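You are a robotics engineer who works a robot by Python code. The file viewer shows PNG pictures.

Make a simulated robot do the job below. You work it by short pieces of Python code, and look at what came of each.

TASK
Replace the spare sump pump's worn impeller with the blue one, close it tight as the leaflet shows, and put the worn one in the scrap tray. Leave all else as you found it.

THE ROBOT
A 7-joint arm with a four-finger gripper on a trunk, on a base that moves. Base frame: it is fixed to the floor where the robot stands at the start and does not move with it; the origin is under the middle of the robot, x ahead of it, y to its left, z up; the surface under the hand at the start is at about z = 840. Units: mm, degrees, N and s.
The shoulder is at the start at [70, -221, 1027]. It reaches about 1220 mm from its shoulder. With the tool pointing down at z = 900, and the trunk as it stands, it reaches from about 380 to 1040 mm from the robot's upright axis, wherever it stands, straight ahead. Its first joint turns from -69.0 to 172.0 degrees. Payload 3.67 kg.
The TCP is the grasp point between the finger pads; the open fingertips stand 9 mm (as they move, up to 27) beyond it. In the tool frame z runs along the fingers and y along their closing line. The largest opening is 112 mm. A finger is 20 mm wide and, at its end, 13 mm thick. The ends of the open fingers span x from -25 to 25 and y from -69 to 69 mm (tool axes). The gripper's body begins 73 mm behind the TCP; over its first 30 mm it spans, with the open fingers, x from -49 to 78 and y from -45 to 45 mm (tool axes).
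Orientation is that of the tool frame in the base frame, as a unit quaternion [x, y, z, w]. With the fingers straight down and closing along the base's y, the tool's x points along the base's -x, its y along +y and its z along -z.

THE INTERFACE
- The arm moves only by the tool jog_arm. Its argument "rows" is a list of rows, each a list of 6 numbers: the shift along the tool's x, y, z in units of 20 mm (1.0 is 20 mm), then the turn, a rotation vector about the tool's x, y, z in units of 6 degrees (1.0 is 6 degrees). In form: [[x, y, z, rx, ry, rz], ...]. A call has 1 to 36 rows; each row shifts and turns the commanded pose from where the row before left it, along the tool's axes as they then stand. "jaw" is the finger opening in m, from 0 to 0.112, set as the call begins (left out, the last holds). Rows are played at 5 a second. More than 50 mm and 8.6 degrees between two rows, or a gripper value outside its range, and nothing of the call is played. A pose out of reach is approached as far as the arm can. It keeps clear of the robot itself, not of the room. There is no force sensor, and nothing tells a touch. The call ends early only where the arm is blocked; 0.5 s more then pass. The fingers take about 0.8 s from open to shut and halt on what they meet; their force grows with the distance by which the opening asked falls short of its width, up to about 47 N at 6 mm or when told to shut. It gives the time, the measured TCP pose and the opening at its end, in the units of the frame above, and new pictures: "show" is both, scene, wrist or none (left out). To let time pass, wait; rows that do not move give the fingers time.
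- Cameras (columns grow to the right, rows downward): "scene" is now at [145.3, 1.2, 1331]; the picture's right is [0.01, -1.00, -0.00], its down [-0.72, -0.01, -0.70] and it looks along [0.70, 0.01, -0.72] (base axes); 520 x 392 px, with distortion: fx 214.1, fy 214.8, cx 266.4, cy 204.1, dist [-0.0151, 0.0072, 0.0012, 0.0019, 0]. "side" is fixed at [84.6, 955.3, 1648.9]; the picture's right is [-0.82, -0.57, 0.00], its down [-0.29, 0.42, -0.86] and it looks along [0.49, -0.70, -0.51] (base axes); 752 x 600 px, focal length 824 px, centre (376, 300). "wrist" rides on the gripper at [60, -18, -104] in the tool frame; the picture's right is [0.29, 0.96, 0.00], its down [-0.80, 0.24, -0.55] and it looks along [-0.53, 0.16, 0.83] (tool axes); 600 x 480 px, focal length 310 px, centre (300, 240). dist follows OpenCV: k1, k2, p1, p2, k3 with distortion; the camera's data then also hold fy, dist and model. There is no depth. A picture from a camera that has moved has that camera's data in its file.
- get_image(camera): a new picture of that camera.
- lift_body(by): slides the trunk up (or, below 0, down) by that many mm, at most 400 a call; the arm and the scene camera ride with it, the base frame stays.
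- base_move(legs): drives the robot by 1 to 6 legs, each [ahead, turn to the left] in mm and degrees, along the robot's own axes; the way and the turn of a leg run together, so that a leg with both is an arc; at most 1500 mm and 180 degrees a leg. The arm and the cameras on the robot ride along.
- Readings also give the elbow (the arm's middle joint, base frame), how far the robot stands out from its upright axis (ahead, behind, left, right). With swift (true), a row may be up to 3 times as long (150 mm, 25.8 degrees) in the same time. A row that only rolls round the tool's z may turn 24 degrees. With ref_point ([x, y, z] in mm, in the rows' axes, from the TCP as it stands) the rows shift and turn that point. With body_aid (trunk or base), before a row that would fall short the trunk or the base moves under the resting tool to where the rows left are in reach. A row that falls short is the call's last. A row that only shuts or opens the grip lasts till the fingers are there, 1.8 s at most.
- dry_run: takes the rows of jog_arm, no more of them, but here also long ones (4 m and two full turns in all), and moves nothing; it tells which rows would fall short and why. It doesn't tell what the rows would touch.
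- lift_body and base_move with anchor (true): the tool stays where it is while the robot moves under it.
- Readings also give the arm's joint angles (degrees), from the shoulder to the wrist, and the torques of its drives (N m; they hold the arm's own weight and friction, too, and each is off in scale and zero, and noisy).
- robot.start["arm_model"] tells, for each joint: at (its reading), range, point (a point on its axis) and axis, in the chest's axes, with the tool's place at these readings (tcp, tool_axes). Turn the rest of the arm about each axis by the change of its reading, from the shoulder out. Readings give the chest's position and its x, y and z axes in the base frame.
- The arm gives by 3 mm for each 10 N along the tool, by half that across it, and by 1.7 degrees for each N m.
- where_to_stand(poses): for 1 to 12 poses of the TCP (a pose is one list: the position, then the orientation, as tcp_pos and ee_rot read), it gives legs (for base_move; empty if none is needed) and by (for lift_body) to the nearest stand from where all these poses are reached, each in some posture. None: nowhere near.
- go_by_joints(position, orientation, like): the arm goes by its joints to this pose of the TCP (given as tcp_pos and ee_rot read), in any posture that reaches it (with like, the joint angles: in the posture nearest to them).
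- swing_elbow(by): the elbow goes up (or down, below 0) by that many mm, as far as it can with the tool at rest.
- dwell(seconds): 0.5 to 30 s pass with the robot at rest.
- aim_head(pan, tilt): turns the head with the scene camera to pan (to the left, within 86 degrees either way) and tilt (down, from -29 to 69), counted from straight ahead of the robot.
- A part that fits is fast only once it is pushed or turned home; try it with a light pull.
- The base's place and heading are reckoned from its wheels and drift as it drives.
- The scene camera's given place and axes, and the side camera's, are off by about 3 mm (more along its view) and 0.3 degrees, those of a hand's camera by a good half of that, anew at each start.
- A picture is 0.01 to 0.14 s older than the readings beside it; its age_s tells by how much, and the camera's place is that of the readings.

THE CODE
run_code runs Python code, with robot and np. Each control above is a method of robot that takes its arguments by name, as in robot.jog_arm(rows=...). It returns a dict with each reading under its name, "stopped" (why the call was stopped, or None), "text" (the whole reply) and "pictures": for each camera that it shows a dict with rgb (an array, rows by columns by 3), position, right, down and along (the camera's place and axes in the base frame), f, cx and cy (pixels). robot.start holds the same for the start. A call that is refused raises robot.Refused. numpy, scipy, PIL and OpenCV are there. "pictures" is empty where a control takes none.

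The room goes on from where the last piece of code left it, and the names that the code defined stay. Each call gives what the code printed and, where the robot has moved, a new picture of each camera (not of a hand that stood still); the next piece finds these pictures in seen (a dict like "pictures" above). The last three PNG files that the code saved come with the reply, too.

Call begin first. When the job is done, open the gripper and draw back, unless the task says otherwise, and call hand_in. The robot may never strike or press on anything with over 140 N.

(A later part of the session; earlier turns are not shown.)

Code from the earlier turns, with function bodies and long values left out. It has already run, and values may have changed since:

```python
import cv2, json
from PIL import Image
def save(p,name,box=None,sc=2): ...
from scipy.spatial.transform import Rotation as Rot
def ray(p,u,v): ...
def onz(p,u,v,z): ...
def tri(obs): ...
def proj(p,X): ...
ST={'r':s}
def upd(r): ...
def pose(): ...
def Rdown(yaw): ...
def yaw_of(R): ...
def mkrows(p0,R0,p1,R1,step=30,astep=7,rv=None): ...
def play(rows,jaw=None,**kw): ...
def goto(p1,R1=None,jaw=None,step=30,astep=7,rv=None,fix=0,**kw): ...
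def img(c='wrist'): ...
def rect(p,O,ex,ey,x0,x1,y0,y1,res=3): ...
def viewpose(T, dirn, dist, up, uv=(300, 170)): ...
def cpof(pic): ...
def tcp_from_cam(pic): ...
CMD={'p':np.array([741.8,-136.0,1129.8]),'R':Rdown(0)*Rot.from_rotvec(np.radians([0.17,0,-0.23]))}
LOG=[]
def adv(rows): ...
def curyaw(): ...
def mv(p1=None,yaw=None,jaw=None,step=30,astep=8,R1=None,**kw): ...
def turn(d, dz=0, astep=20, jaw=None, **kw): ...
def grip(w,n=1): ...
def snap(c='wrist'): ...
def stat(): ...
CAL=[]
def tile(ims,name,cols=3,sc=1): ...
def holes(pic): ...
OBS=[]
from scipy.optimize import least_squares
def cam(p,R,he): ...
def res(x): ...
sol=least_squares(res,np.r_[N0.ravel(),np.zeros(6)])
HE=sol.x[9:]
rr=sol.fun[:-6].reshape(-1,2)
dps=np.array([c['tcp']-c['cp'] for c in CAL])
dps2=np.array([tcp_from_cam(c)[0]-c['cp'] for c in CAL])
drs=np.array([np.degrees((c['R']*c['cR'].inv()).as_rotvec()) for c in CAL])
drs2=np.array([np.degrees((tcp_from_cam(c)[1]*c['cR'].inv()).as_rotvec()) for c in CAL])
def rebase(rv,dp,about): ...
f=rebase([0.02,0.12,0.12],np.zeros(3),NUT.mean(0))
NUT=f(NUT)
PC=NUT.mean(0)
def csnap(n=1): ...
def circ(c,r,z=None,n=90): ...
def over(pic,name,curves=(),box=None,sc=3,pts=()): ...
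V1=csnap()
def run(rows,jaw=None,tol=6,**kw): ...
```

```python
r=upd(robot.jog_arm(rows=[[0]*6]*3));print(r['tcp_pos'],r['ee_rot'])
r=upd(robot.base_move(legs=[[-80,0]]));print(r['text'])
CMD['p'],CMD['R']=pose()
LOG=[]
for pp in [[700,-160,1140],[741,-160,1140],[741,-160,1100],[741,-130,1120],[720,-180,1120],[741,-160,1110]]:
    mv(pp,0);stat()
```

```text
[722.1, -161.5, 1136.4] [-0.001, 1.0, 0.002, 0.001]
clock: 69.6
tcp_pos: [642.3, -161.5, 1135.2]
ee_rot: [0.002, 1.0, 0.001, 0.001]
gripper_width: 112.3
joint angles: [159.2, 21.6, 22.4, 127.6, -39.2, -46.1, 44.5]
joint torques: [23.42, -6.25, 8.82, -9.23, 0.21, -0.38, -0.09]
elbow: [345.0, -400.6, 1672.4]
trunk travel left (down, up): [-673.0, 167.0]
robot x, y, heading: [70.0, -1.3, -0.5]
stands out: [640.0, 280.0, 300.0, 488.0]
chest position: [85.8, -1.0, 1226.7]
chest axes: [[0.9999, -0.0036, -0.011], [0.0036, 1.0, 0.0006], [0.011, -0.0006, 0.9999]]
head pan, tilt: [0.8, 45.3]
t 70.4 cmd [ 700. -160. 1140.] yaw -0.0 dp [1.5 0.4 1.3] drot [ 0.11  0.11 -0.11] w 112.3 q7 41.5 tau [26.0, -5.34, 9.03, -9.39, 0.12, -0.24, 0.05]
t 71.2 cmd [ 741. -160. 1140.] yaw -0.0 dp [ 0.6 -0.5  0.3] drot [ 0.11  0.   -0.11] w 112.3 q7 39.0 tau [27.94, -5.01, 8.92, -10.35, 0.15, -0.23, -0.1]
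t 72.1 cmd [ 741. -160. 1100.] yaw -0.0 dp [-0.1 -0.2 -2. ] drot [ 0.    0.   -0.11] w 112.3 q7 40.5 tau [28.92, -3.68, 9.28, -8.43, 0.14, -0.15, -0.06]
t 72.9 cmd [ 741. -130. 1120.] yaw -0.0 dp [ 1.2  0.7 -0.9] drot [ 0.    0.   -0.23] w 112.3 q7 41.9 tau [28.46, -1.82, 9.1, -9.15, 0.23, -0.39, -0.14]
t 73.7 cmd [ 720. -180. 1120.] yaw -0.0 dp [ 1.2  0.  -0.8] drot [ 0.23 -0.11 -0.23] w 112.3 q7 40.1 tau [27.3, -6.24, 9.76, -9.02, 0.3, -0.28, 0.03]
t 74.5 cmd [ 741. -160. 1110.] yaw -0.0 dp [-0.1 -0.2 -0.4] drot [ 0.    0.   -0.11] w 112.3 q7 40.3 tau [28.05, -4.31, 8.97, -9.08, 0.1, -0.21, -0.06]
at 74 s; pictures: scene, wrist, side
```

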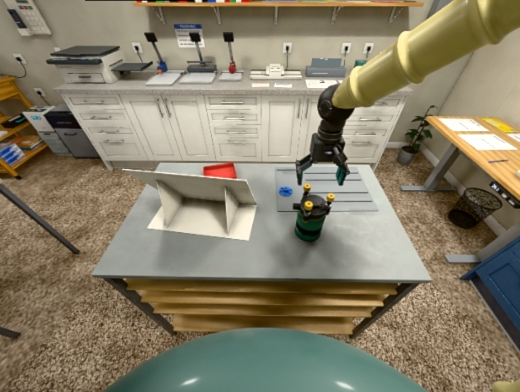

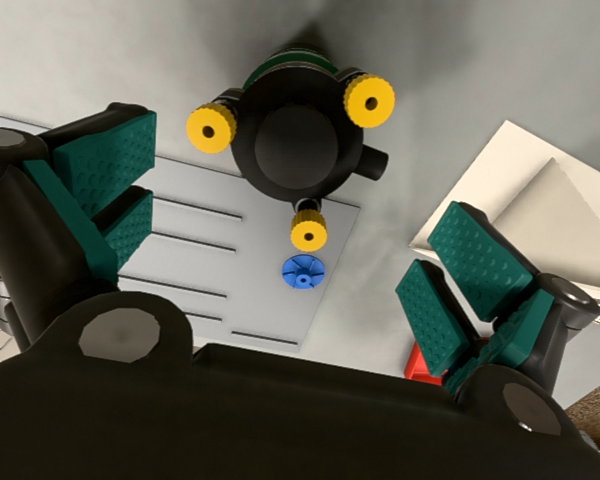

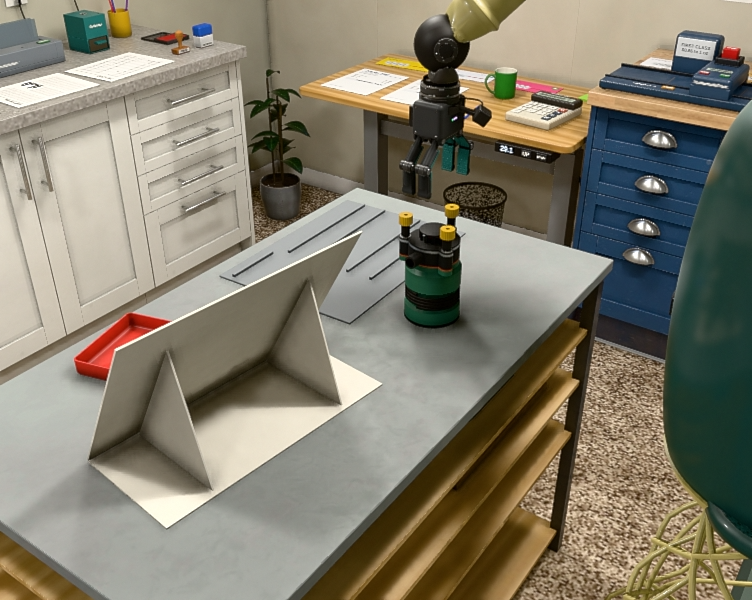

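```python
V1c=dict(V1);V1c.update(cam(V1['tcp'],V1['R'],HE))
# shift so the near nut's hole matches
h=holes(V1);print(h,proj(V1c,NUT[0]))
o,d=ray(V1c,120+601/3,40+833/3);X=NUT[0]-o;V1c['position']=V1c['position']+(X-d*(X@d));print(X-d*(X@d))
def zfit(pic,c,r,u,v):
    o,d=ray(pic,u,v);oc=o[:2]-c[:2];a=d[:2]@d[:2];b=2*oc@d[:2];cc=oc@oc-r*r;t=(-b-np.sqrt(b*b-4*a*cc))/2/a;return (o+t*d)[2]
for nm,c,r,uv in [('knob top edge',NUT[0],13.5,(603,794)),('knob bottom',NUT[0],13.5,(605,714)),('stem bottom',NUT[0],8,(606,627)),('washer top',NUT[0],10,(607,621)),('cover top',NUT[0],11.5,(608,614)),('plate top',NUT[0],11.5,(608,603)),('plate bot',NUT[0],11.5,(608,588)),('gasket',NUT[0],11.5,(608,503)),('dome top',PC,26.5,(410,728)),('dome base',PC,26.5,(405,663)),('cover top c',PC,46,(410,596)),('plate top c',PC,46,(410,586)),('plate bot c',PC,46,(410,570)),('gasket c',PC,46,(420,486))]:
    print(nm,round(zfit(V1c,c,r,120+uv[0]/3,40+uv[1]/3),1))
over(V1c,'a.png',[circ(NUT[0],13.5),circ(NUT[0],13.5,1022),circ(NUT[0],10,1001),circ(PC,26.5,1014),circ(PC,46,999.5)],box=(170,180,380,350),sc=5)
CAL2=[]
for yw in [0,60,120,40,-40,-120,-60,0]:
    turn(yw-curyaw());grip(112,2);CAL2.append(csnap());stat()
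```

```text
[(np.float64(320.68938034551866), np.float64(317.95591952743325), np.float64(66.1030303030303))] [320.48 315.14]
[-0.63 -0.16 -1.09]
knob top edge 1039.6
knob bottom 1023.5
stem bottom 997.8
washer top 998.1
cover top 997.6
plate top 994.6
plate bot 990.5
gasket 964.0
dome top 1014.2
dome base 997.6
cover top c 997.1
plate top c 994.4
plate bot c 989.8
gasket c 963.1
Traceback (most recent call last):
  File "code17", line 13, in <module>
    turn(yw-curyaw());grip(112,2);CAL2.append(csnap());stat()
    ~~~~^^^^^^^^^^^^^
  File "code11", line 28, in turn
    return run([[0,0,-dz/20/n,0,0,-d/6/n]]*n,jaw,**kw)
                     ~~~~~~^~
ZeroDivisionError: float division by zero
at 74 s; pictures: a.png
```

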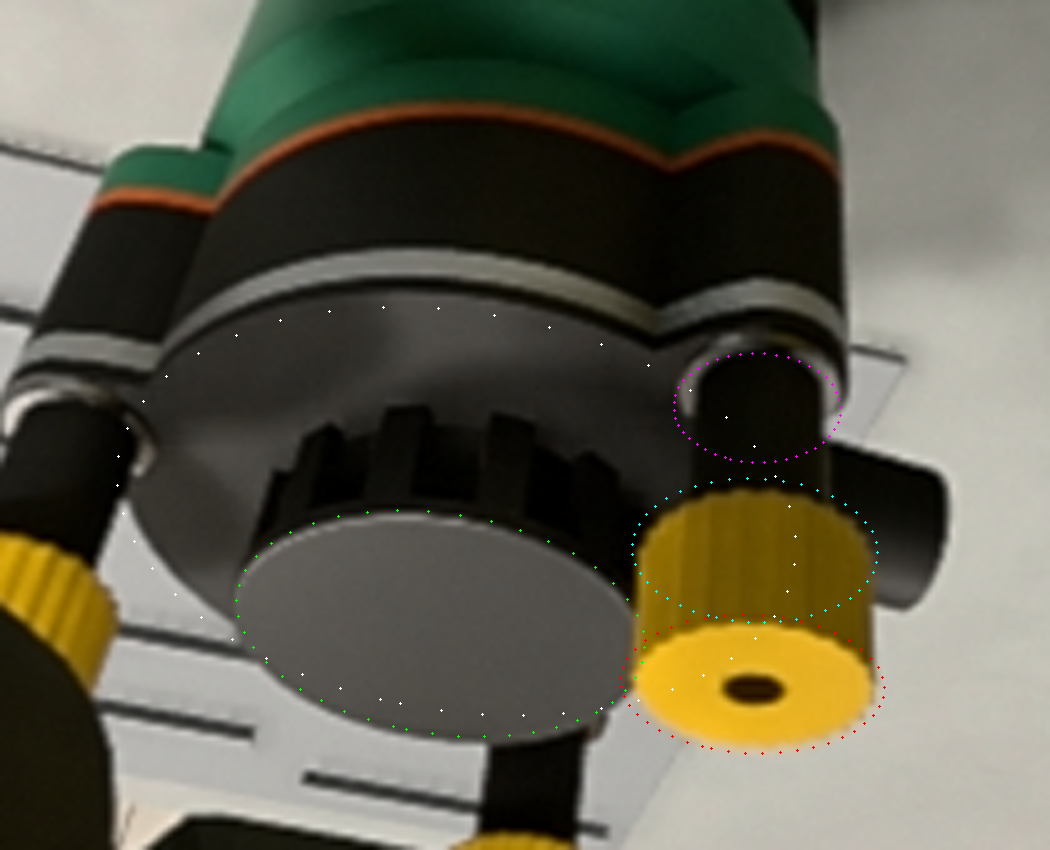

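```python
def turn(d,dz=0,astep=20,jaw=None,**kw):  # CCW from above positive
    n=max(1,int(np.ceil(abs(d)/astep-1e-6)))
    return run([[0,0,-dz/20/n,0,0,-d/6/n]]*n,jaw,**kw)
def wrap(a): return (a+180)%360-180
CAL2=[]
for yw in [0,60,120,40,-40,-120,-60,0]:
    turn(yw-curyaw());grip(112,2);CAL2.append(csnap());stat()
OBS2=[]
for k,c in enumerate(CAL2):
    pr=proj(c,NUT);row=[]
    for u,v,a in holes(c):
        d=np.hypot(*(pr-[u,v]).T);j=d.argmin()
        if d[j]<25: OBS2.append((k,j,u,v));row.append(onz(c,u,v,NUT[j,2])-NUT[j])
    print(k,len(row),np.mean(row,0))
drs=np.array([np.degrees((c['R']*c['cR'].inv()).as_rotvec()) for c in CAL2]);drs2=np.array([np.degrees((tcp_from_cam(dict(c,**{k:v for k,v in c.items()}))[1]*c['cR'].inv()).as_rotvec()) for c in CAL2])
print(drs.mean(0),np.mean([c['tcp']-c['cp'] for c in CAL2],0))
def res2(x):
    N=x[:9].reshape(3,3);N2=x[15:24].reshape(3,3);he=x[9:15]
    r=[proj(cam(CAL[k]['cp'],CAL[k]['cR'],he),N[j])-[u,v] for k,j,u,v in OBS]+[proj(cam(CAL2[k]['cp'],CAL2[k]['cR'],he),N2[j])-[u,v] for k,j,u,v in OBS2]
    return np.concatenate([np.ravel(r),he[:3]/2*1,he[3:]/.3*1])
sol2=least_squares(res2,np.r_[sol.x,NUT.ravel()]);print(sol2.x[9:15],sol2.x[15:].reshape(3,3),sol2.fun.std())
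```

```text
t 75.2 cmd [ 741. -160. 1110.] yaw -0.0 dp [ 0.2  0.1 -0.5] drot [ 0.11 -0.11 -0.11] w 112.3 q7 40.3 tau [28.49, -3.57, 9.36, -9.5, 0.23, -0.3, -0.02]
t 76.9 cmd [ 741. -160. 1110.] yaw 60.0 dp [ 1.2 -1.1  0.9] drot [-0.11  0.2  -0.16] w 112.3 q7 -8.7 tau [29.6, -8.8, 12.81, -7.3, 0.21, -0.23, -0.02]
t 78.4 cmd [ 741. -160. 1110.] yaw 120.0 dp [ 1.5  0.  -0.1] drot [-0.1   0.06 -0.1 ] w 112.3 q7 -63.1 tau [30.57, -10.58, 14.93, -6.53, 0.26, -0.36, -0.06]
t 81.3 cmd [ 741. -160. 1110.] yaw 40.0 dp [ 1.  -0.1  0.4] drot [0.11 0.04 0.13] w 112.3 q7 8.2 tau [28.95, -7.31, 12.43, -8.88, 0.16, -0.17, -0.06]
t 83.2 cmd [ 741. -160. 1110.] yaw -40.0 dp [ 0.1 -0.7  0.4] drot [0.19 0.18 0.23] w 112.3 q7 69.4 tau [27.99, -0.77, 6.86, -10.41, 0.3, -0.26, -0.09]
t 85.1 cmd [ 741. -160. 1110.] yaw -120.0 dp [1.3 0.9 0.1] drot [0.1  0.06 0.  ] w 112.3 q7 122.5 tau [26.87, 6.73, -0.59, -10.58, 0.16, -0.26, -0.13]
t 86.8 cmd [ 741. -160. 1110.] yaw -60.0 dp [ 0.7 -0.4  0.8] drot [-0.14  0.21 -0.26] w 112.3 q7 83.4 tau [27.85, 1.0, 3.91, -9.96, 0.33, -0.3, 0.07]
t 88.5 cmd [ 741. -160. 1110.] yaw 0.0 dp [ 0.2 -0.4  0.6] drot [-0.23  0.11 -0.11] w 112.3 q7 40.8 tau [27.99, -4.07, 9.5, -8.71, 0.3, -0.31, 0.06]
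0 3 [-0.49 -1.85  0.  ]
1 3 [-0.16 -0.74  0.  ]
2 3 [ 0.01 -0.25  0.  ]
3 3 [ 0.55 -1.59  0.  ]
4 3 [ 0.49 -0.79  0.  ]
5 3 [ 1.24 -0.71  0.  ]
6 3 [ 0.4 -1.1  0. ]
7 3 [ 0.28 -0.87  0.  ]
[-0.01  0.09 -0.05] [ 0.78 -0.21  0.33]
[-0.    1.61 -0.    0.15  0.07 -0.06] [[ 699.75 -131.31 1038.33]
 [ 738.6  -211.07 1038.62]
 [ 788.28 -137.36 1038.76]] 0.8200070066680448
at 89 s; pictures: scene, wrist, side
```

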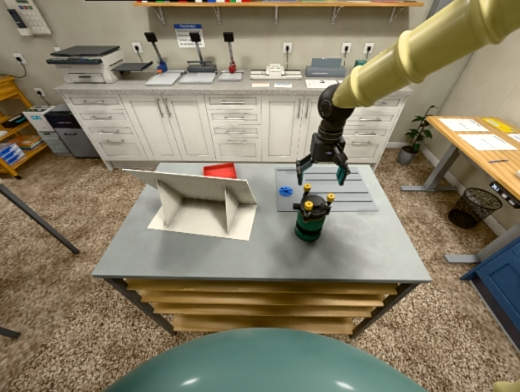

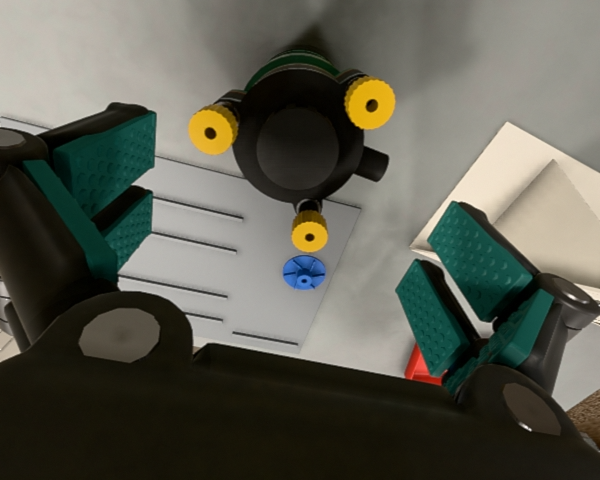

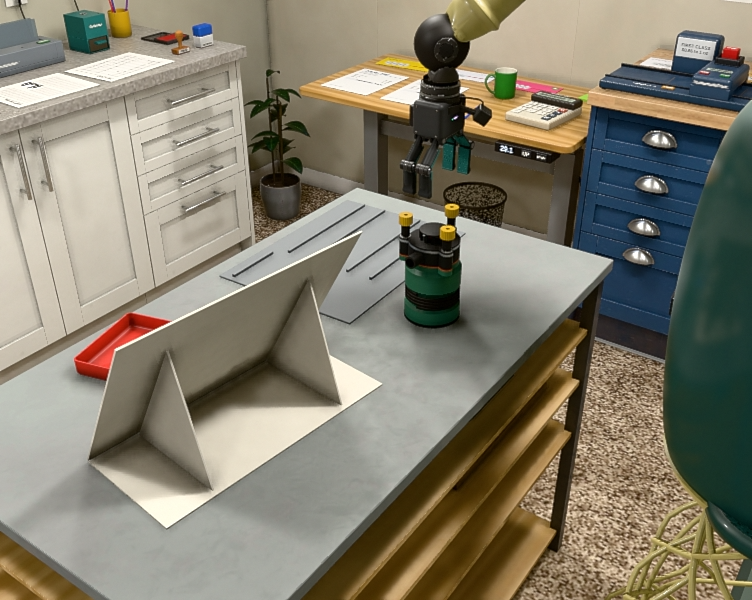

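```python
HE=sol2.x[9:15];NUT=sol2.x[15:].reshape(3,3)
f=rebase([-0.01,0.12,-0.05],np.zeros(3),NUT.mean(0));NUT=f(NUT);PC=NUT.mean(0);print(NUT,PC)
mv([900,-250,1110],0)
G={};GS={}
for w in [112,70,55,40,30,22,12,0]:
    grip(w,3);G[w]=csnap();GS[w]=snap('side');print(w,G[w]['w'])
tile([G[w]['rgb'][60:400,100:500] for w in [70,55,40,30,22,12]],'a.png',3)
tile([GS[w]['rgb'][60:190,290:400] for w in GS],'b.png',4,sc=3)
```

```text
[[ 699.78 -131.28 1038.41]
 [ 738.56 -211.06 1038.63]
 [ 788.3  -137.4  1038.66]] [ 742.21 -159.91 1038.57]
112 112.3
70 70.1
55 55.2
40 40.3
30 30.5
22 22.3
12 12.2
0 0.3
at 98 s; pictures: scene, wrist, side, a.png, b.png
```

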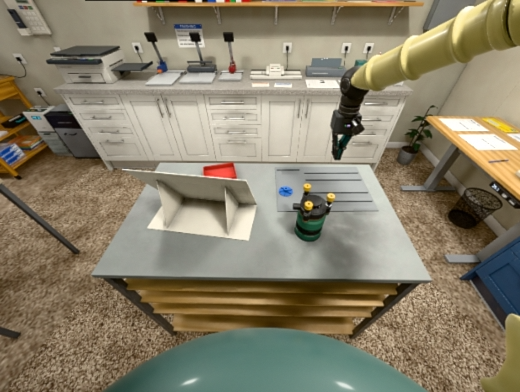

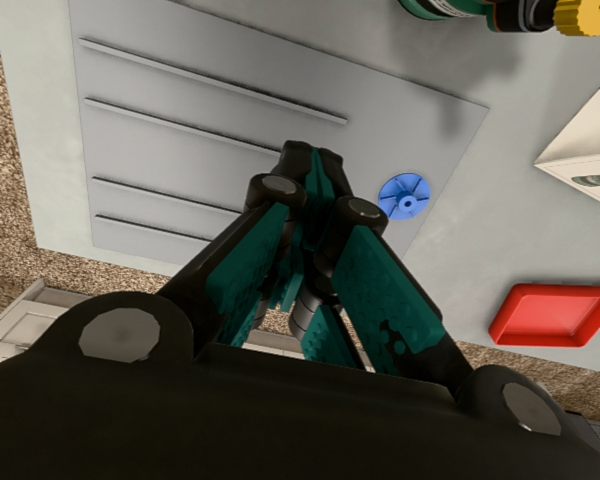

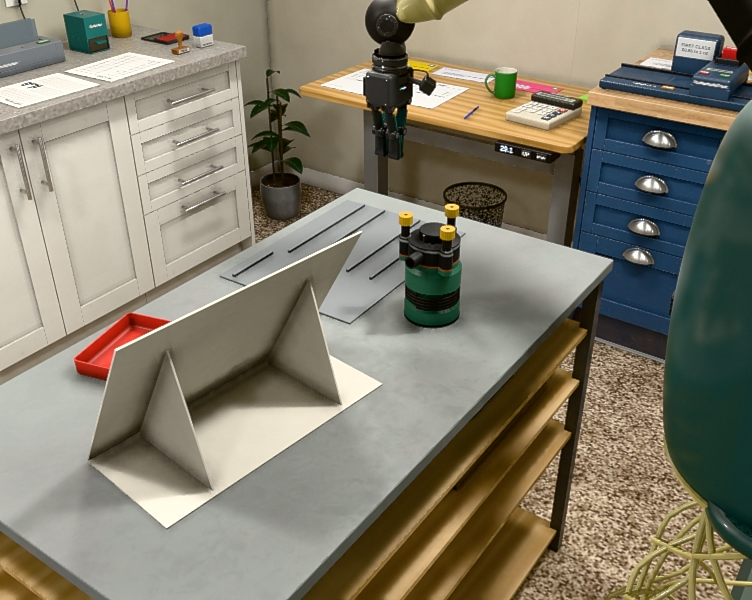

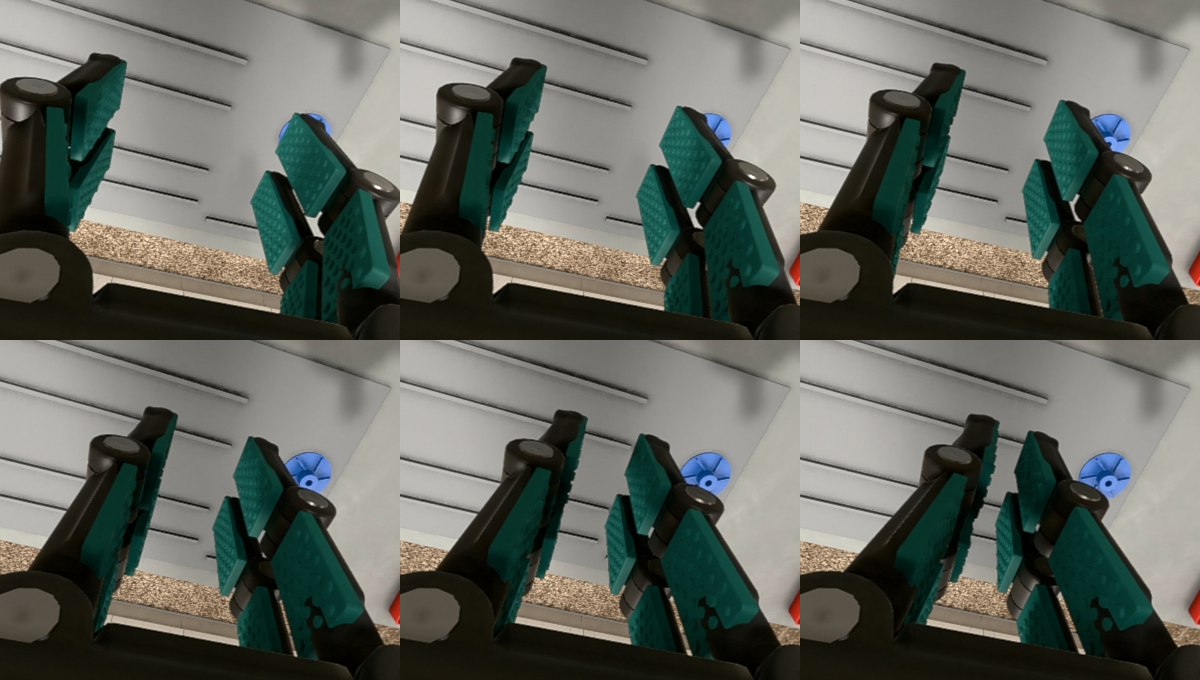

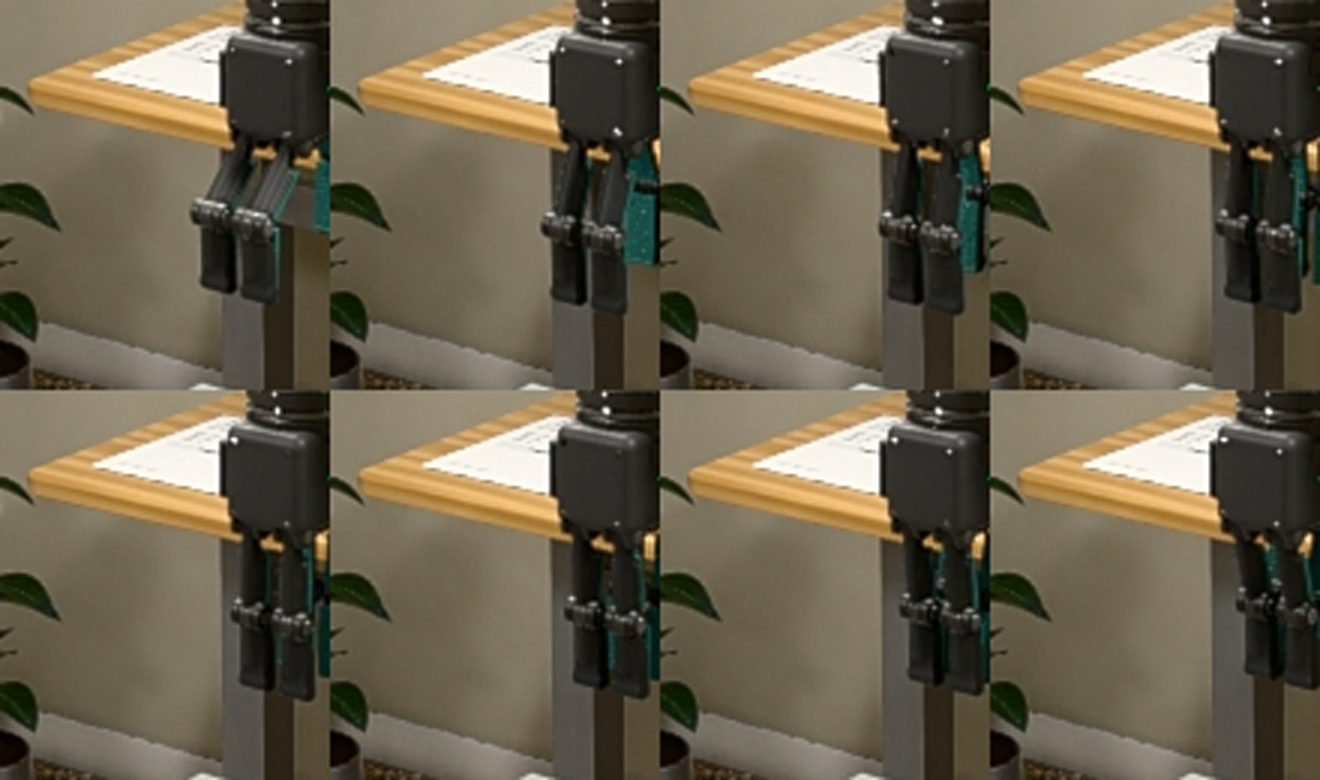

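```python
TC=cam(np.zeros(3),Rot.identity(),HE)
def ony(pic,u,v,y):
    o,d=ray(pic,u,v);return o+d*(y-o[1])/d[1]
def onx(pic,u,v,x):
    o,d=ray(pic,u,v);return o+d*(x-o[0])/d[0]
for uv in [(156,111),(153,168),(152,190),(151,232)]: print('L112',ony(TC,*uv,-56.15))
for uv in [(452,201),(428,240),(414,260),(396,290)]: print('R112',ony(TC,*uv,56.15))
ims=[]
for w in [112,55,30,22]:
    pic=dict(TC,rgb=G[w]['rgb'])
    ims.append(over(pic,None,box=(130,90,470,310),sc=3))
tile(ims[:2],'a.png',1);tile(ims[2:],'b.png',1)
```

```text
L112 [ 26.05 -56.15   5.06]
L112 [  5.72 -56.15   4.64]
L112 [ -3.34 -56.15   4.61]
L112 [-23.59 -56.15   5.55]
R112 [25.32 56.15  5.72]
R112 [ 6.49 56.15  5.27]
R112 [-5.22 56.15  6.08]
R112 [-23.26  56.15   5.39]
at 98 s; pictures: a.png, b.png
```

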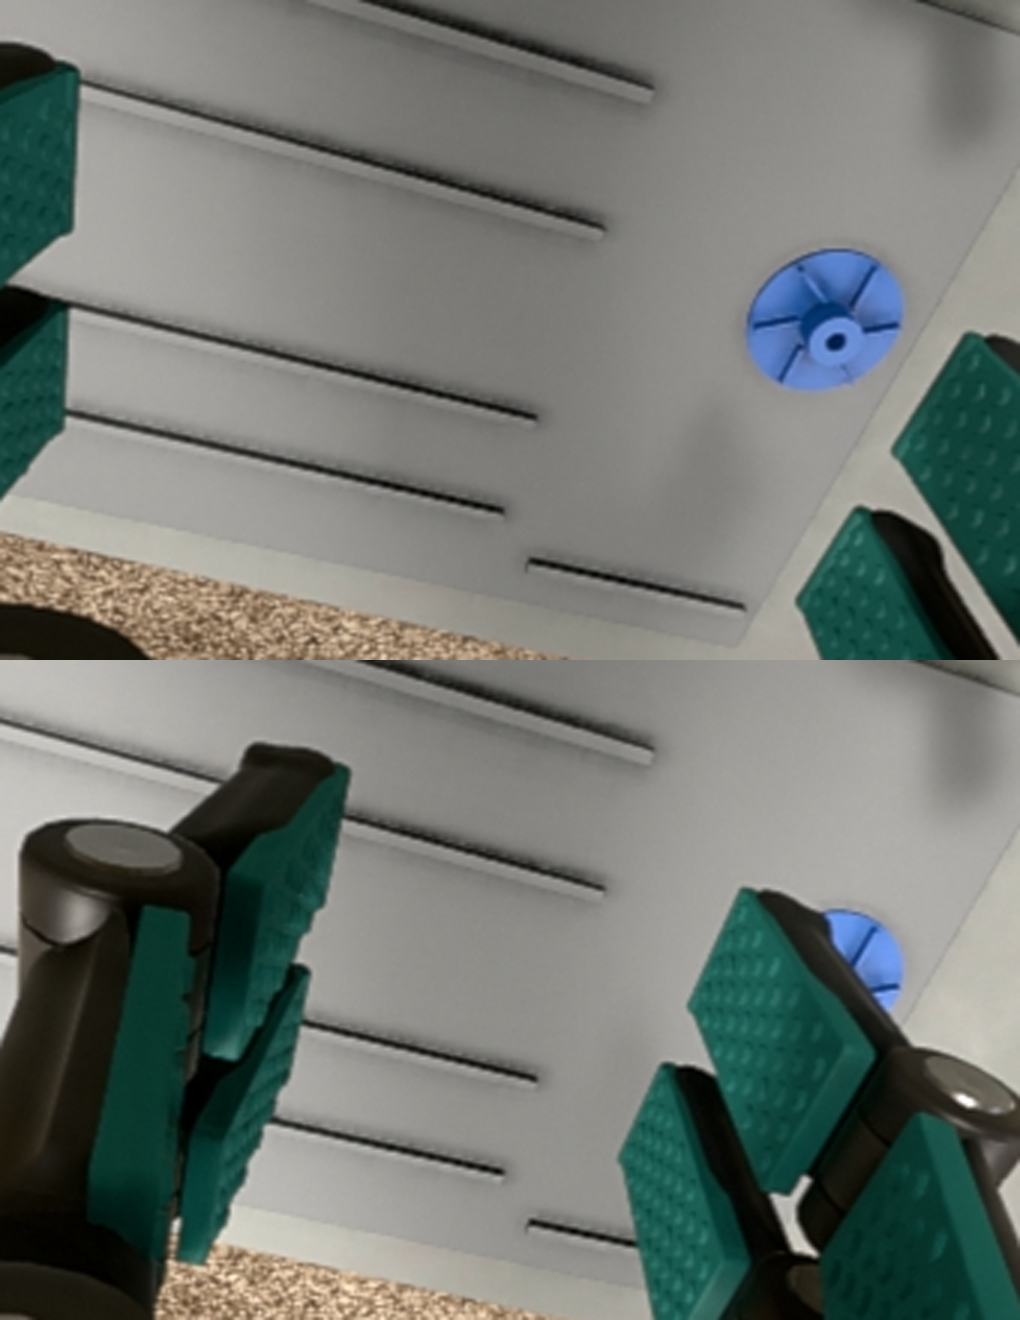

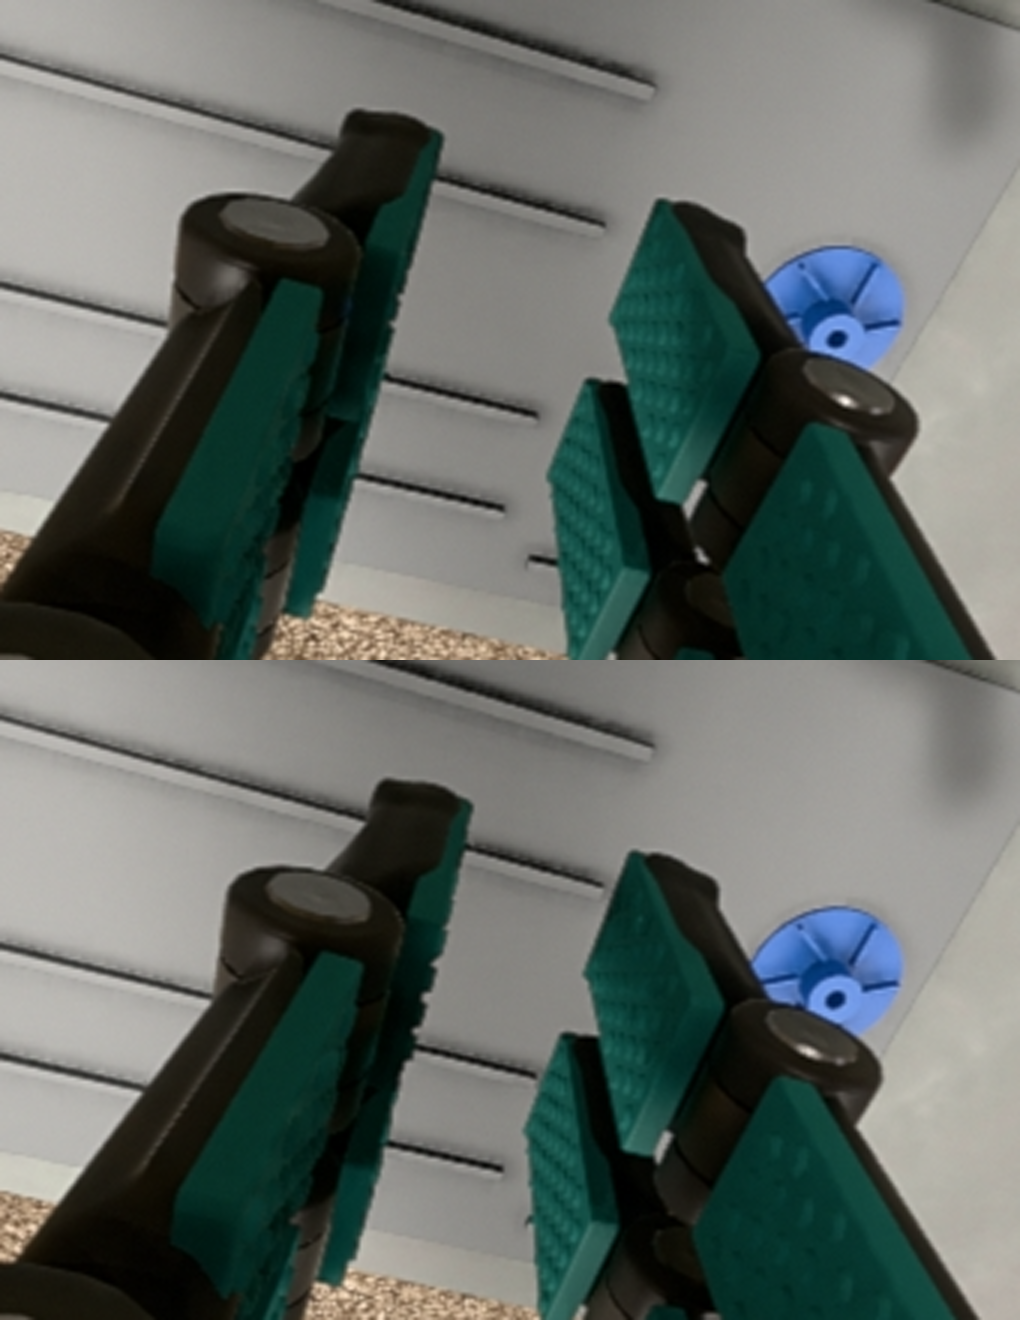

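```python
def px(u,v): return (130+u/3,90+v/3)
D={112:[(79,68),(964,335),(893,451),(854,508),(797,602)],55:[(349,107),(743,228),(689,345),(663,405),(620,499)],30:[(442,134),(659,200),(610,319),(587,381),(548,474)],22:[(472,143),(631,193),(585,313),(564,375),(526,469)]}
for w,pts in D.items():
    # unknown: z, half width h, x offset, outer X, inner X
    def rs(x):
        z,h,x0,xo,xi,y0=x
        P=np.array([[x0+xo,y0-h,z],[x0+xo,y0+h,z],[x0+xi,y0+h,z],[x0-xi,y0+h,z],[x0-xo,y0+h,z]])
        return np.r_[(proj(TC,P)-np.array([px(*q) for q in pts])).ravel(),x0*3,y0*.3]
    so=least_squares(rs,[20,w/2,0,24.5,5.5,0]);print(w,so.x,so.fun.std())
M0=G[112]
def topview(pic,z,x0,x1,y0,y1,res=2):
    # rows: x from x1 (top) to x0; cols: y from y1 (left) to y0
    return rect(pic,np.array([x1,y1,z]),np.array([0,-1,0.]),np.array([-1.,0,0]),0,y1-y0,0,x1-x0,res)
Image.fromarray(topview(M0,842,800,1200,-520,0,2)).save('a.png')
print(onz(M0,*px(835,342),861),onz(M0,*px(653,95),845),onz(M0,*px(604,233),845),onz(M0,*px(537,419),845),onz(M0,*px(504,513),845))
print(tri([(M0,*px(835,342)),(CAL2[-1],304.5,281.5)]))
```

```text
112 [ 7.01 56.9   0.   24.78  5.46  0.14] 0.31110812806026744
55 [23.69 28.49  0.   25.    5.53  0.18] 0.11495672978836181
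30 [25.21 15.79  0.   24.8   5.58  0.16] 0.20058066868404578
22 [25.02 11.67  0.   24.76  5.5   0.26] 0.23776225644220686
[971.17 -83.29 861.  ] [ 903.12 -190.65  845.  ] [ 959.71 -189.75  845.  ] [1053.27 -188.69  845.  ] [1110.26 -187.63  845.  ]
(array([972.02, -81.9 , 860.64]), array([1.18, 1.18]))
at 98 s; pictures: a.png
```

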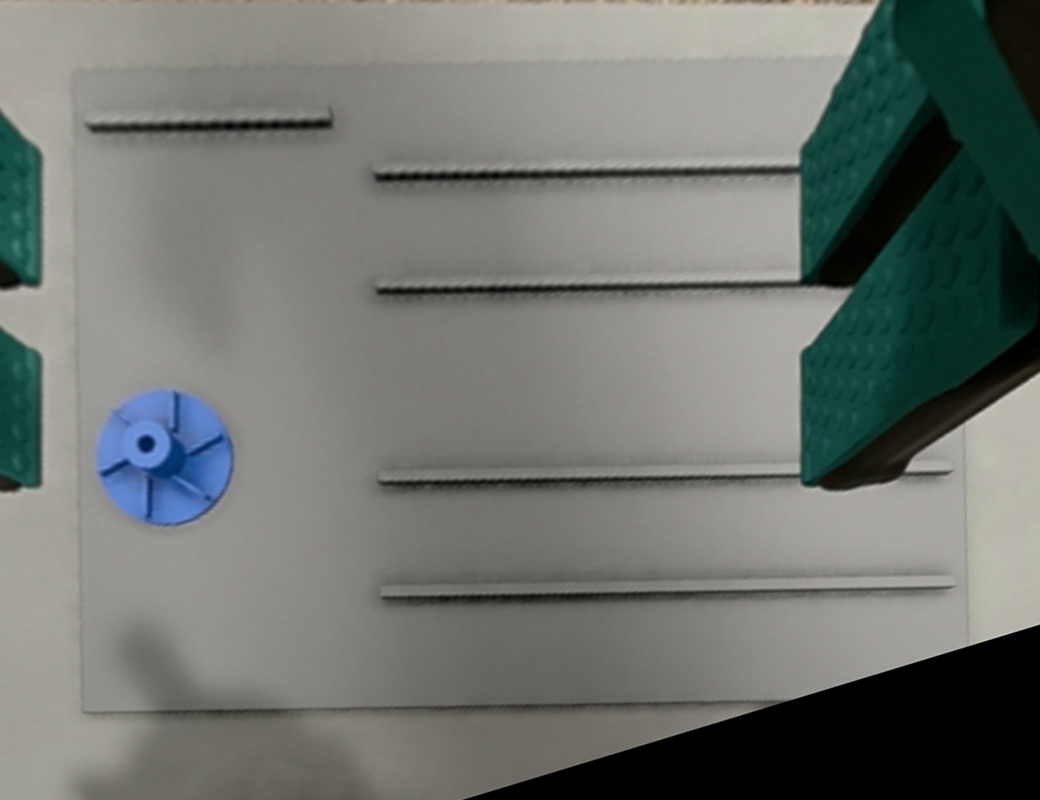

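```python
SIDE0=snap('side')
grip(40,2)
mv([NUT[0,0],NUT[0,1],1110],0);turn(-120)
mv([NUT[0,0],NUT[0,1],1075]);grip(40,2);a=csnap();stat()
print([ (u,v,onz(a,u,v,1038.5)) for u,v,_ in holes(a)])
mv([NUT[0,0],NUT[0,1],1050],step=10);grip(40,2);b=csnap();stat()
print([ (u,v,onz(b,u,v,1038.5)) for u,v,_ in holes(b)])
tile([over(x,None,[circ(NUT[0],12.5)],box=(180,60,420,300),sc=3) for x in (a,b)],'a.png',2)
```

```text
t 104.5 cmd [ 699.78 -131.28 1075.  ] yaw -120.0 dp [ 0.42 -0.42 -1.3 ] drot [ 0.06 -0.1   0.  ] w 39.9 q7 124.2 tau [26.45, 10.33, -0.08, -8.82, 0.25, -0.32, -0.03]
[(np.float64(63.18397381988373), np.float64(157.0194705473692), array([ 598.23,  -92.  , 1038.5 ])), (np.float64(489.88916794059844), np.float64(157.38971391133435), array([ 790.13, -136.91, 1038.5 ])), (np.float64(298.5055208605419), np.float64(186.25166813098093), array([ 700.69, -130.79, 1038.5 ]))]
t 106.0 cmd [ 699.78 -131.28 1050.  ] yaw -120.0 dp [ 0.42 -0.82 -1.3 ] drot [ 0.06 -0.1   0.  ] w 39.9 q7 123.9 tau [26.95, 9.39, -0.14, -8.33, 0.15, -0.27, -0.06]
[(np.float64(54.94453417968593), np.float64(161.37004161089686), array([ 614.89,  -89.04, 1038.5 ])), (np.float64(520.6112502058969), np.float64(179.7932177565475), array([ 789.61, -137.46, 1038.5 ])), (np.float64(297.4397412580983), np.float64(211.94129644538233), array([ 700.18, -131.4 , 1038.5 ]))]
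at 106 s; pictures: scene, wrist, side, a.png
```

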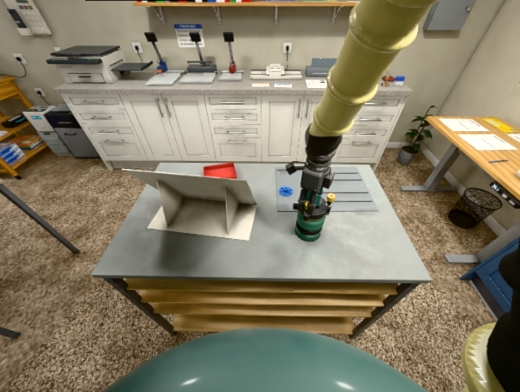

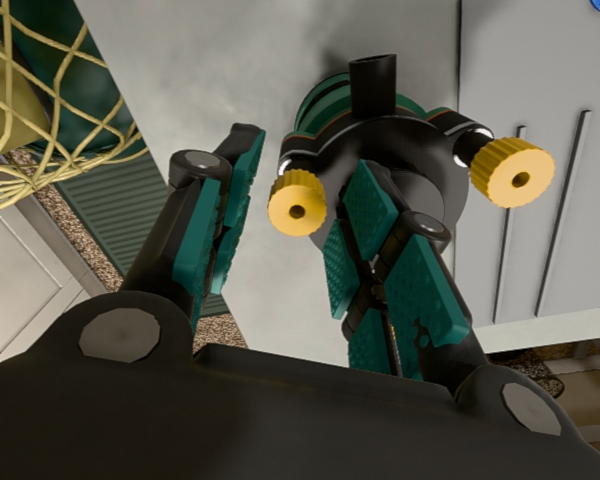

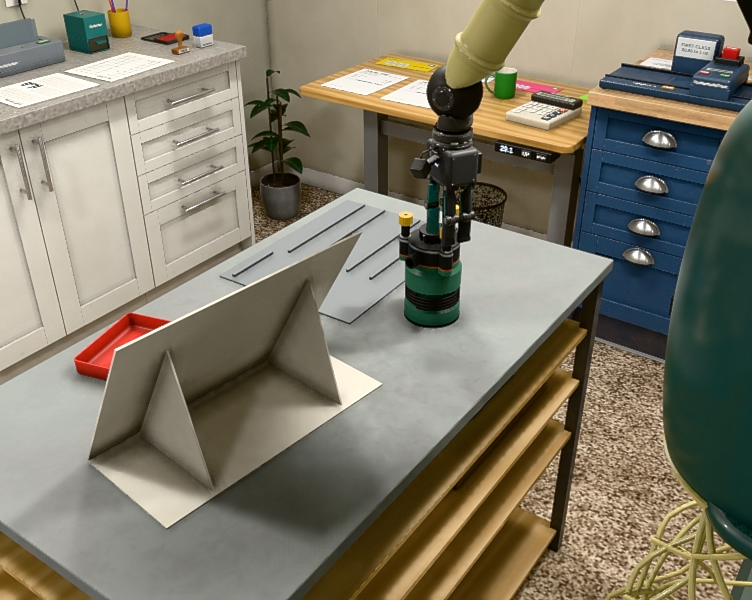

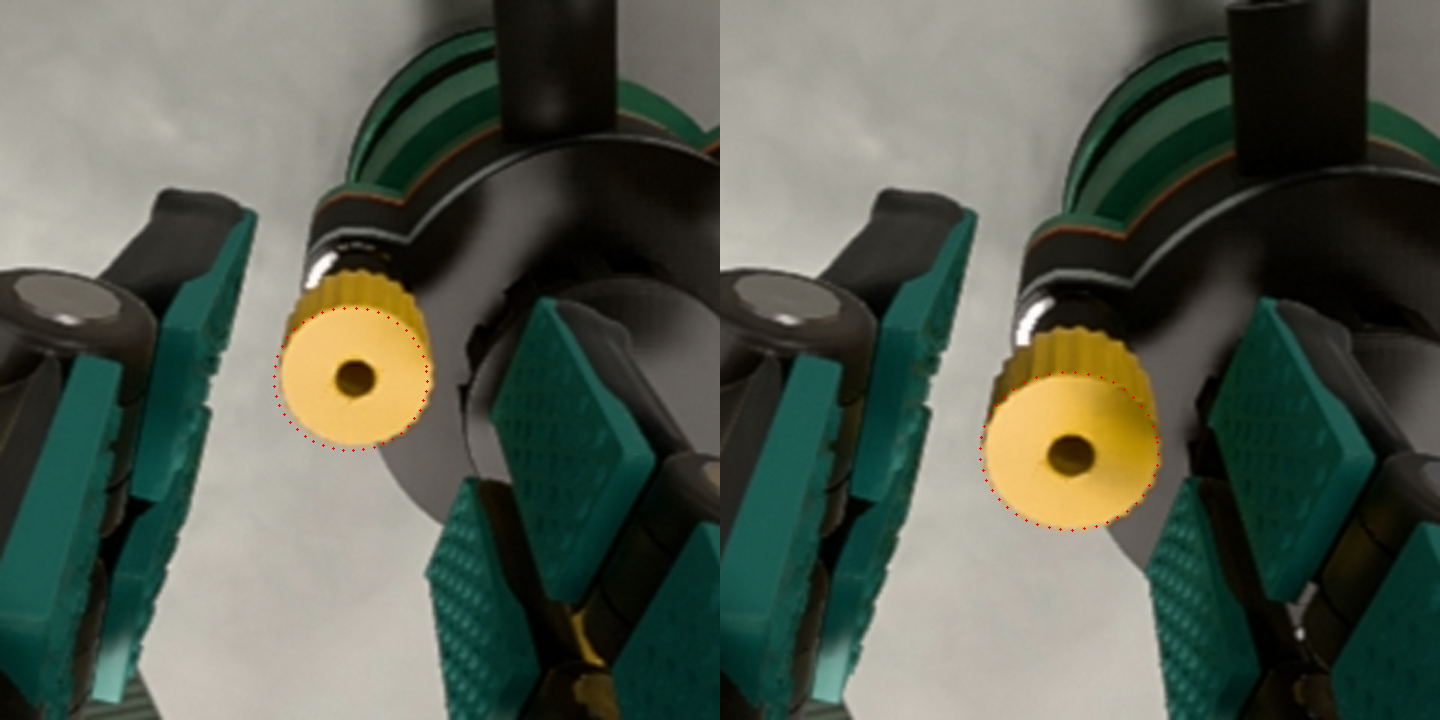

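```python
grip(0,2);a=csnap();stat()
ims=[a]
for i in range(4):
    turn(8);stat()
b=csnap();sd=snap('side')
def sidecmp(sd,name='b.png',ref=None):
    ref=ref or SIDE0
    tile([ref['rgb'][190:340,385:485],sd['rgb'][190:340,385:485]],name,2,sc=5)
tile([over(x,None,[circ(n,12.5) for n in NUT],box=(180,40,580,300),sc=2) for x in (a,b)],'a.png',1);sidecmp(sd)
```

```text
t 106.8 cmd [ 699.78 -131.28 1050.  ] yaw -120.0 dp [ 0.62 -0.62 -1.  ] drot [ 0.06 -0.1   0.  ] w 22.8 q7 123.9 tau [26.18, 9.14, -0.34, -8.38, 0.19, -0.31, 0.0]
t 107.4 cmd [ 699.78 -131.28 1050.  ] yaw -112.0 dp [ 0.72 -0.62 -1.  ] drot [-0.09 -0.06 -0.17] w 22.8 q7 118.9 tau [25.78, 8.19, 0.09, -8.16, -0.1, -0.35, -0.1]
t 108.0 cmd [ 699.78 -131.28 1050.  ] yaw -104.0 dp [ 0.82 -0.62 -1.  ] drot [-0.09 -0.07 -0.13] w 22.8 q7 114.8 tau [26.61, 5.69, 1.07, -8.02, 0.31, -0.48, -0.2]
t 108.4 cmd [ 699.78 -131.28 1050.  ] yaw -96.0 dp [ 0.92 -0.62 -0.9 ] drot [-0.09 -0.08 -0.49] w 22.8 q7 110.0 tau [28.32, 7.11, 0.62, -8.23, -0.12, -0.29, -0.09]
t 109.0 cmd [ 699.78 -131.28 1050.  ] yaw -88.0 dp [ 1.02 -0.52 -0.9 ] drot [-0.32 -0.01 -0.22] w 22.8 q7 104.8 tau [27.19, 6.19, 3.53, -9.18, 0.53, -0.05, -0.19]
at 109 s; pictures: scene, wrist, side, a.png, b.png
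```

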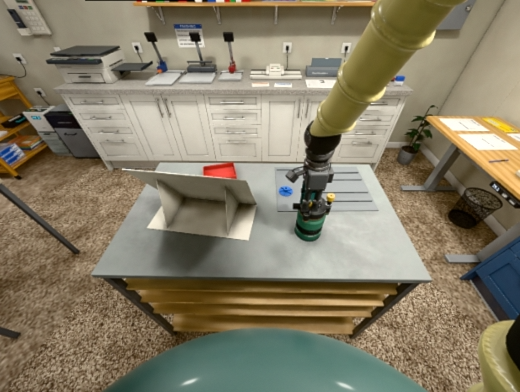

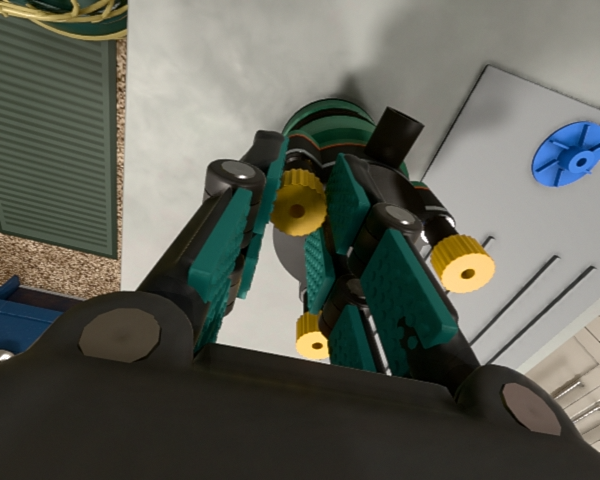

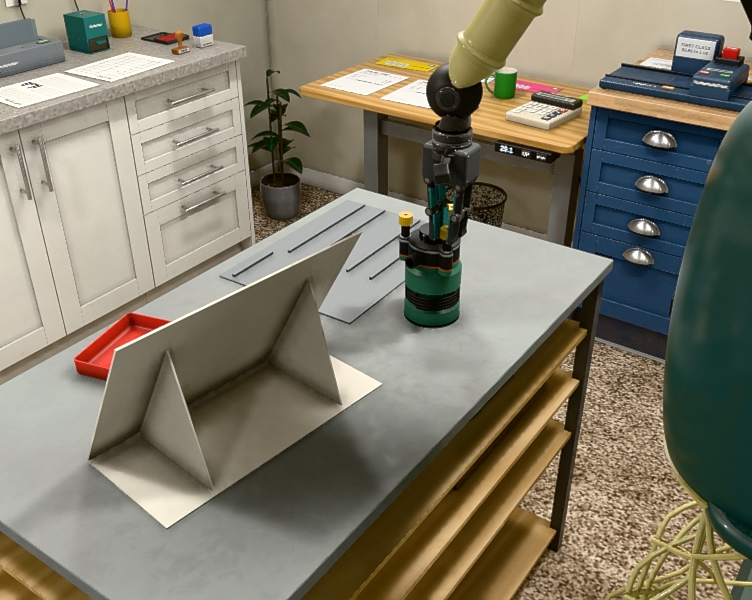

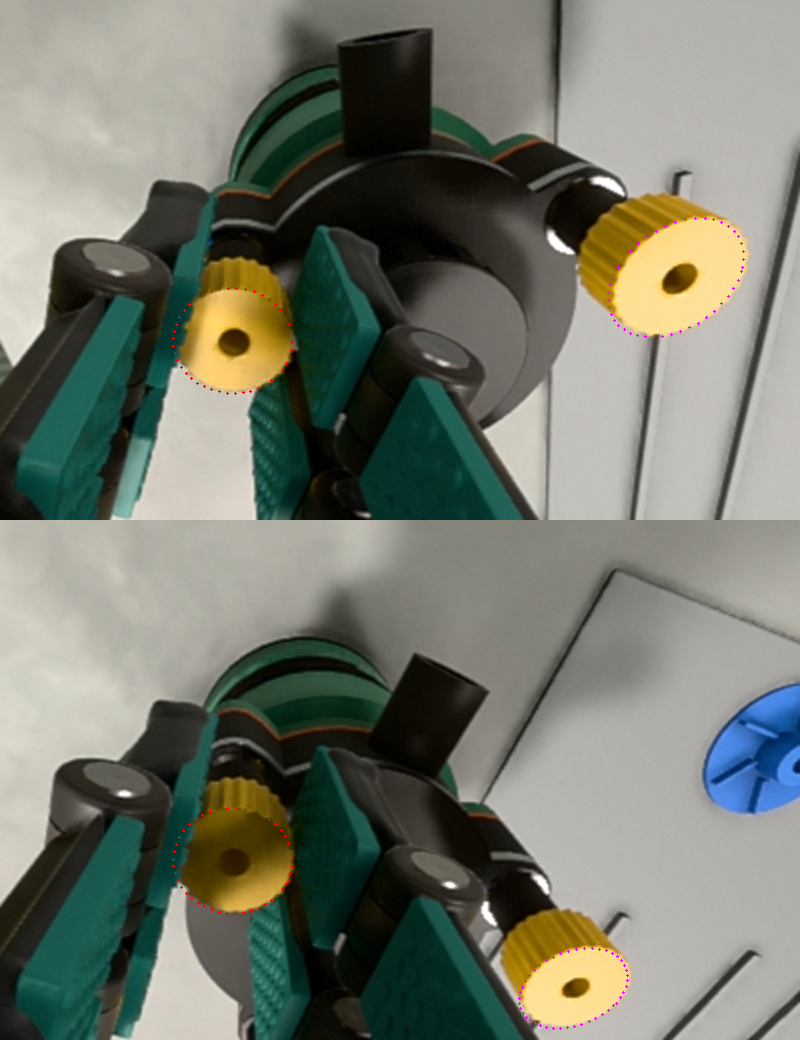

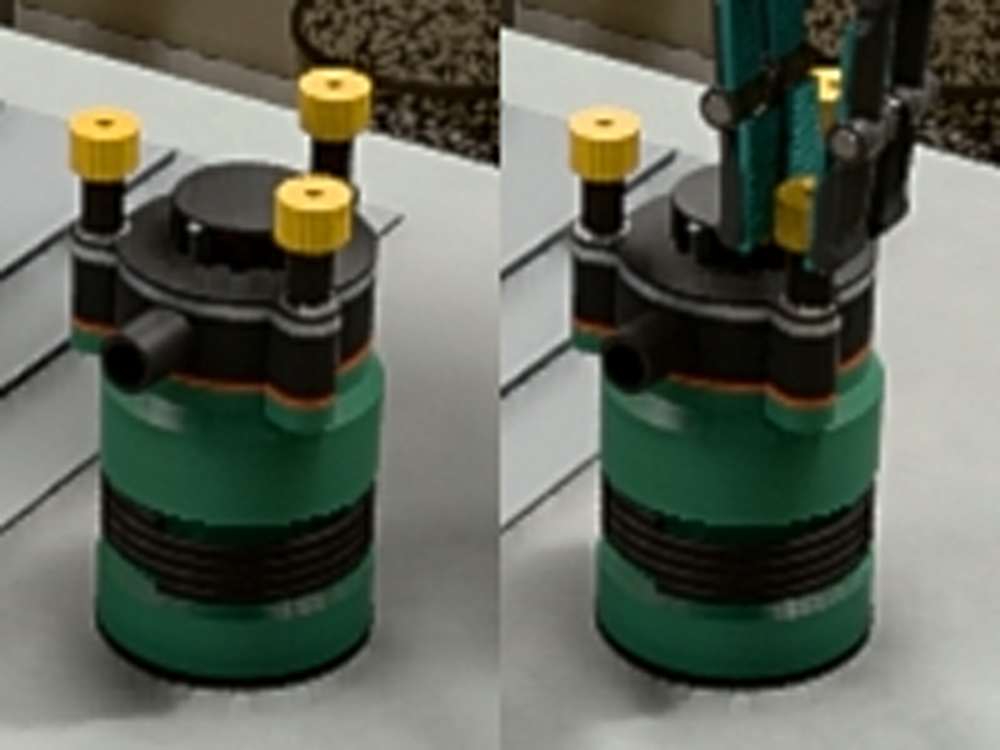

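```python
def hole_near(pic,X,rad=14):
    # dark hole centre near the projection of X
    u0,v0=proj(pic,X);im=pic['rgb'].astype(float)[...,0]
    for it in range(3):
        ys,xs=np.mgrid[0:im.shape[0],0:im.shape[1]];rr=np.hypot(xs+.5-u0,ys+.5-v0)
        bg=np.median(im[(rr>rad-3)&(rr<rad)]);lo=np.percentile(im[rr<rad],8)
        w=np.clip(((bg-im)/(bg-lo)-.3)/.4,0,1)*(rr<rad)
        u0,v0=(w*(xs+.5)).sum()/w.sum(),(w*(ys+.5)).sum()/w.sum()
    return u0,v0
def axis_z(pic,uv,c):
    # height where the ray passes the vertical axis at c, and the miss
    o,d=ray(pic,*uv);t=((c[:2]-o[:2])@d[:2])/(d[:2]@d[:2]);X=o+t*d;return X[2],X[:2]-c[:2]
for i in range(6):
    turn(40,dz=0.15,astep=14);stat();c=csnap();uv=hole_near(c,NUT[0]);print('   ',np.array(uv),axis_z(c,uv,NUT[0]))
sd=snap('side');sidecmp(sd)
```

```text
t 109.9 cmd [ 699.78 -131.28 1050.15] yaw -48.0 dp [ 2.12 -0.62  0.65] drot [-0.24 -0.27 -0.01] w 22.8 q7 79.9 tau [27.35, 1.85, 4.26, -8.52, 0.11, 0.03, -0.09]
    [296.65 210.89] (np.float64(1037.7600269372447), array([0.04, 0.07]))
t 110.9 cmd [ 699.78 -131.28 1050.3 ] yaw -8.0 dp [ 2.22 -0.22  0.6 ] drot [-0.14 -0.33  0.2 ] w 22.8 q7 52.5 tau [28.52, -0.36, 7.4, -7.18, 0.38, -0.57, 0.0]
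    [286.75 204.08] (np.float64(1032.3537372880194), array([ 0.27, -4.32]))
t 111.9 cmd [ 699.78 -131.28 1050.45] yaw 32.0 dp [0.52 0.38 0.15] drot [ 0.02 -0.47 -0.06] w 22.8 q7 22.6 tau [28.86, -3.28, 10.18, -6.44, 0.26, -1.38, 0.02]
    [295.71 211.73] (np.float64(1038.8274734798733), array([ 0.23, -0.21]))
t 112.9 cmd [ 699.78 -131.28 1050.6 ] yaw 72.0 dp [-0.28  0.38  0.  ] drot [ 0.2  -0.28  0.18] w 22.8 q7 -11.4 tau [29.87, -5.46, 11.51, -6.71, 0.0, -0.56, -0.12]
    [297.61 211.07] (np.float64(1038.3576772671922), array([-0.48,  0.02]))
t 113.9 cmd [ 699.78 -131.28 1050.75] yaw 112.0 dp [ 0.42 -0.42  0.15] drot [ 0.03 -0.16  0.17] w 22.8 q7 -47.5 tau [31.16, -6.14, 14.1, -7.86, -0.29, -0.87, 0.1]
    [290.35 210.91] (np.float64(1038.6966134629342), array([2.11, 1.49]))
t 114.8 cmd [ 699.78 -131.28 1050.9 ] yaw 152.0 dp [ 0.22 -0.82  0.1 ] drot [ 0.19 -0.17  0.23] w 22.8 q7 -85.4 tau [31.27, -6.6, 16.83, -7.41, -0.5, -0.46, 0.28]
    [297.39 210.27] (np.float64(1037.9425632546781), array([-0.08, -0.38]))
at 115 s; pictures: scene, wrist, side, b.png
```

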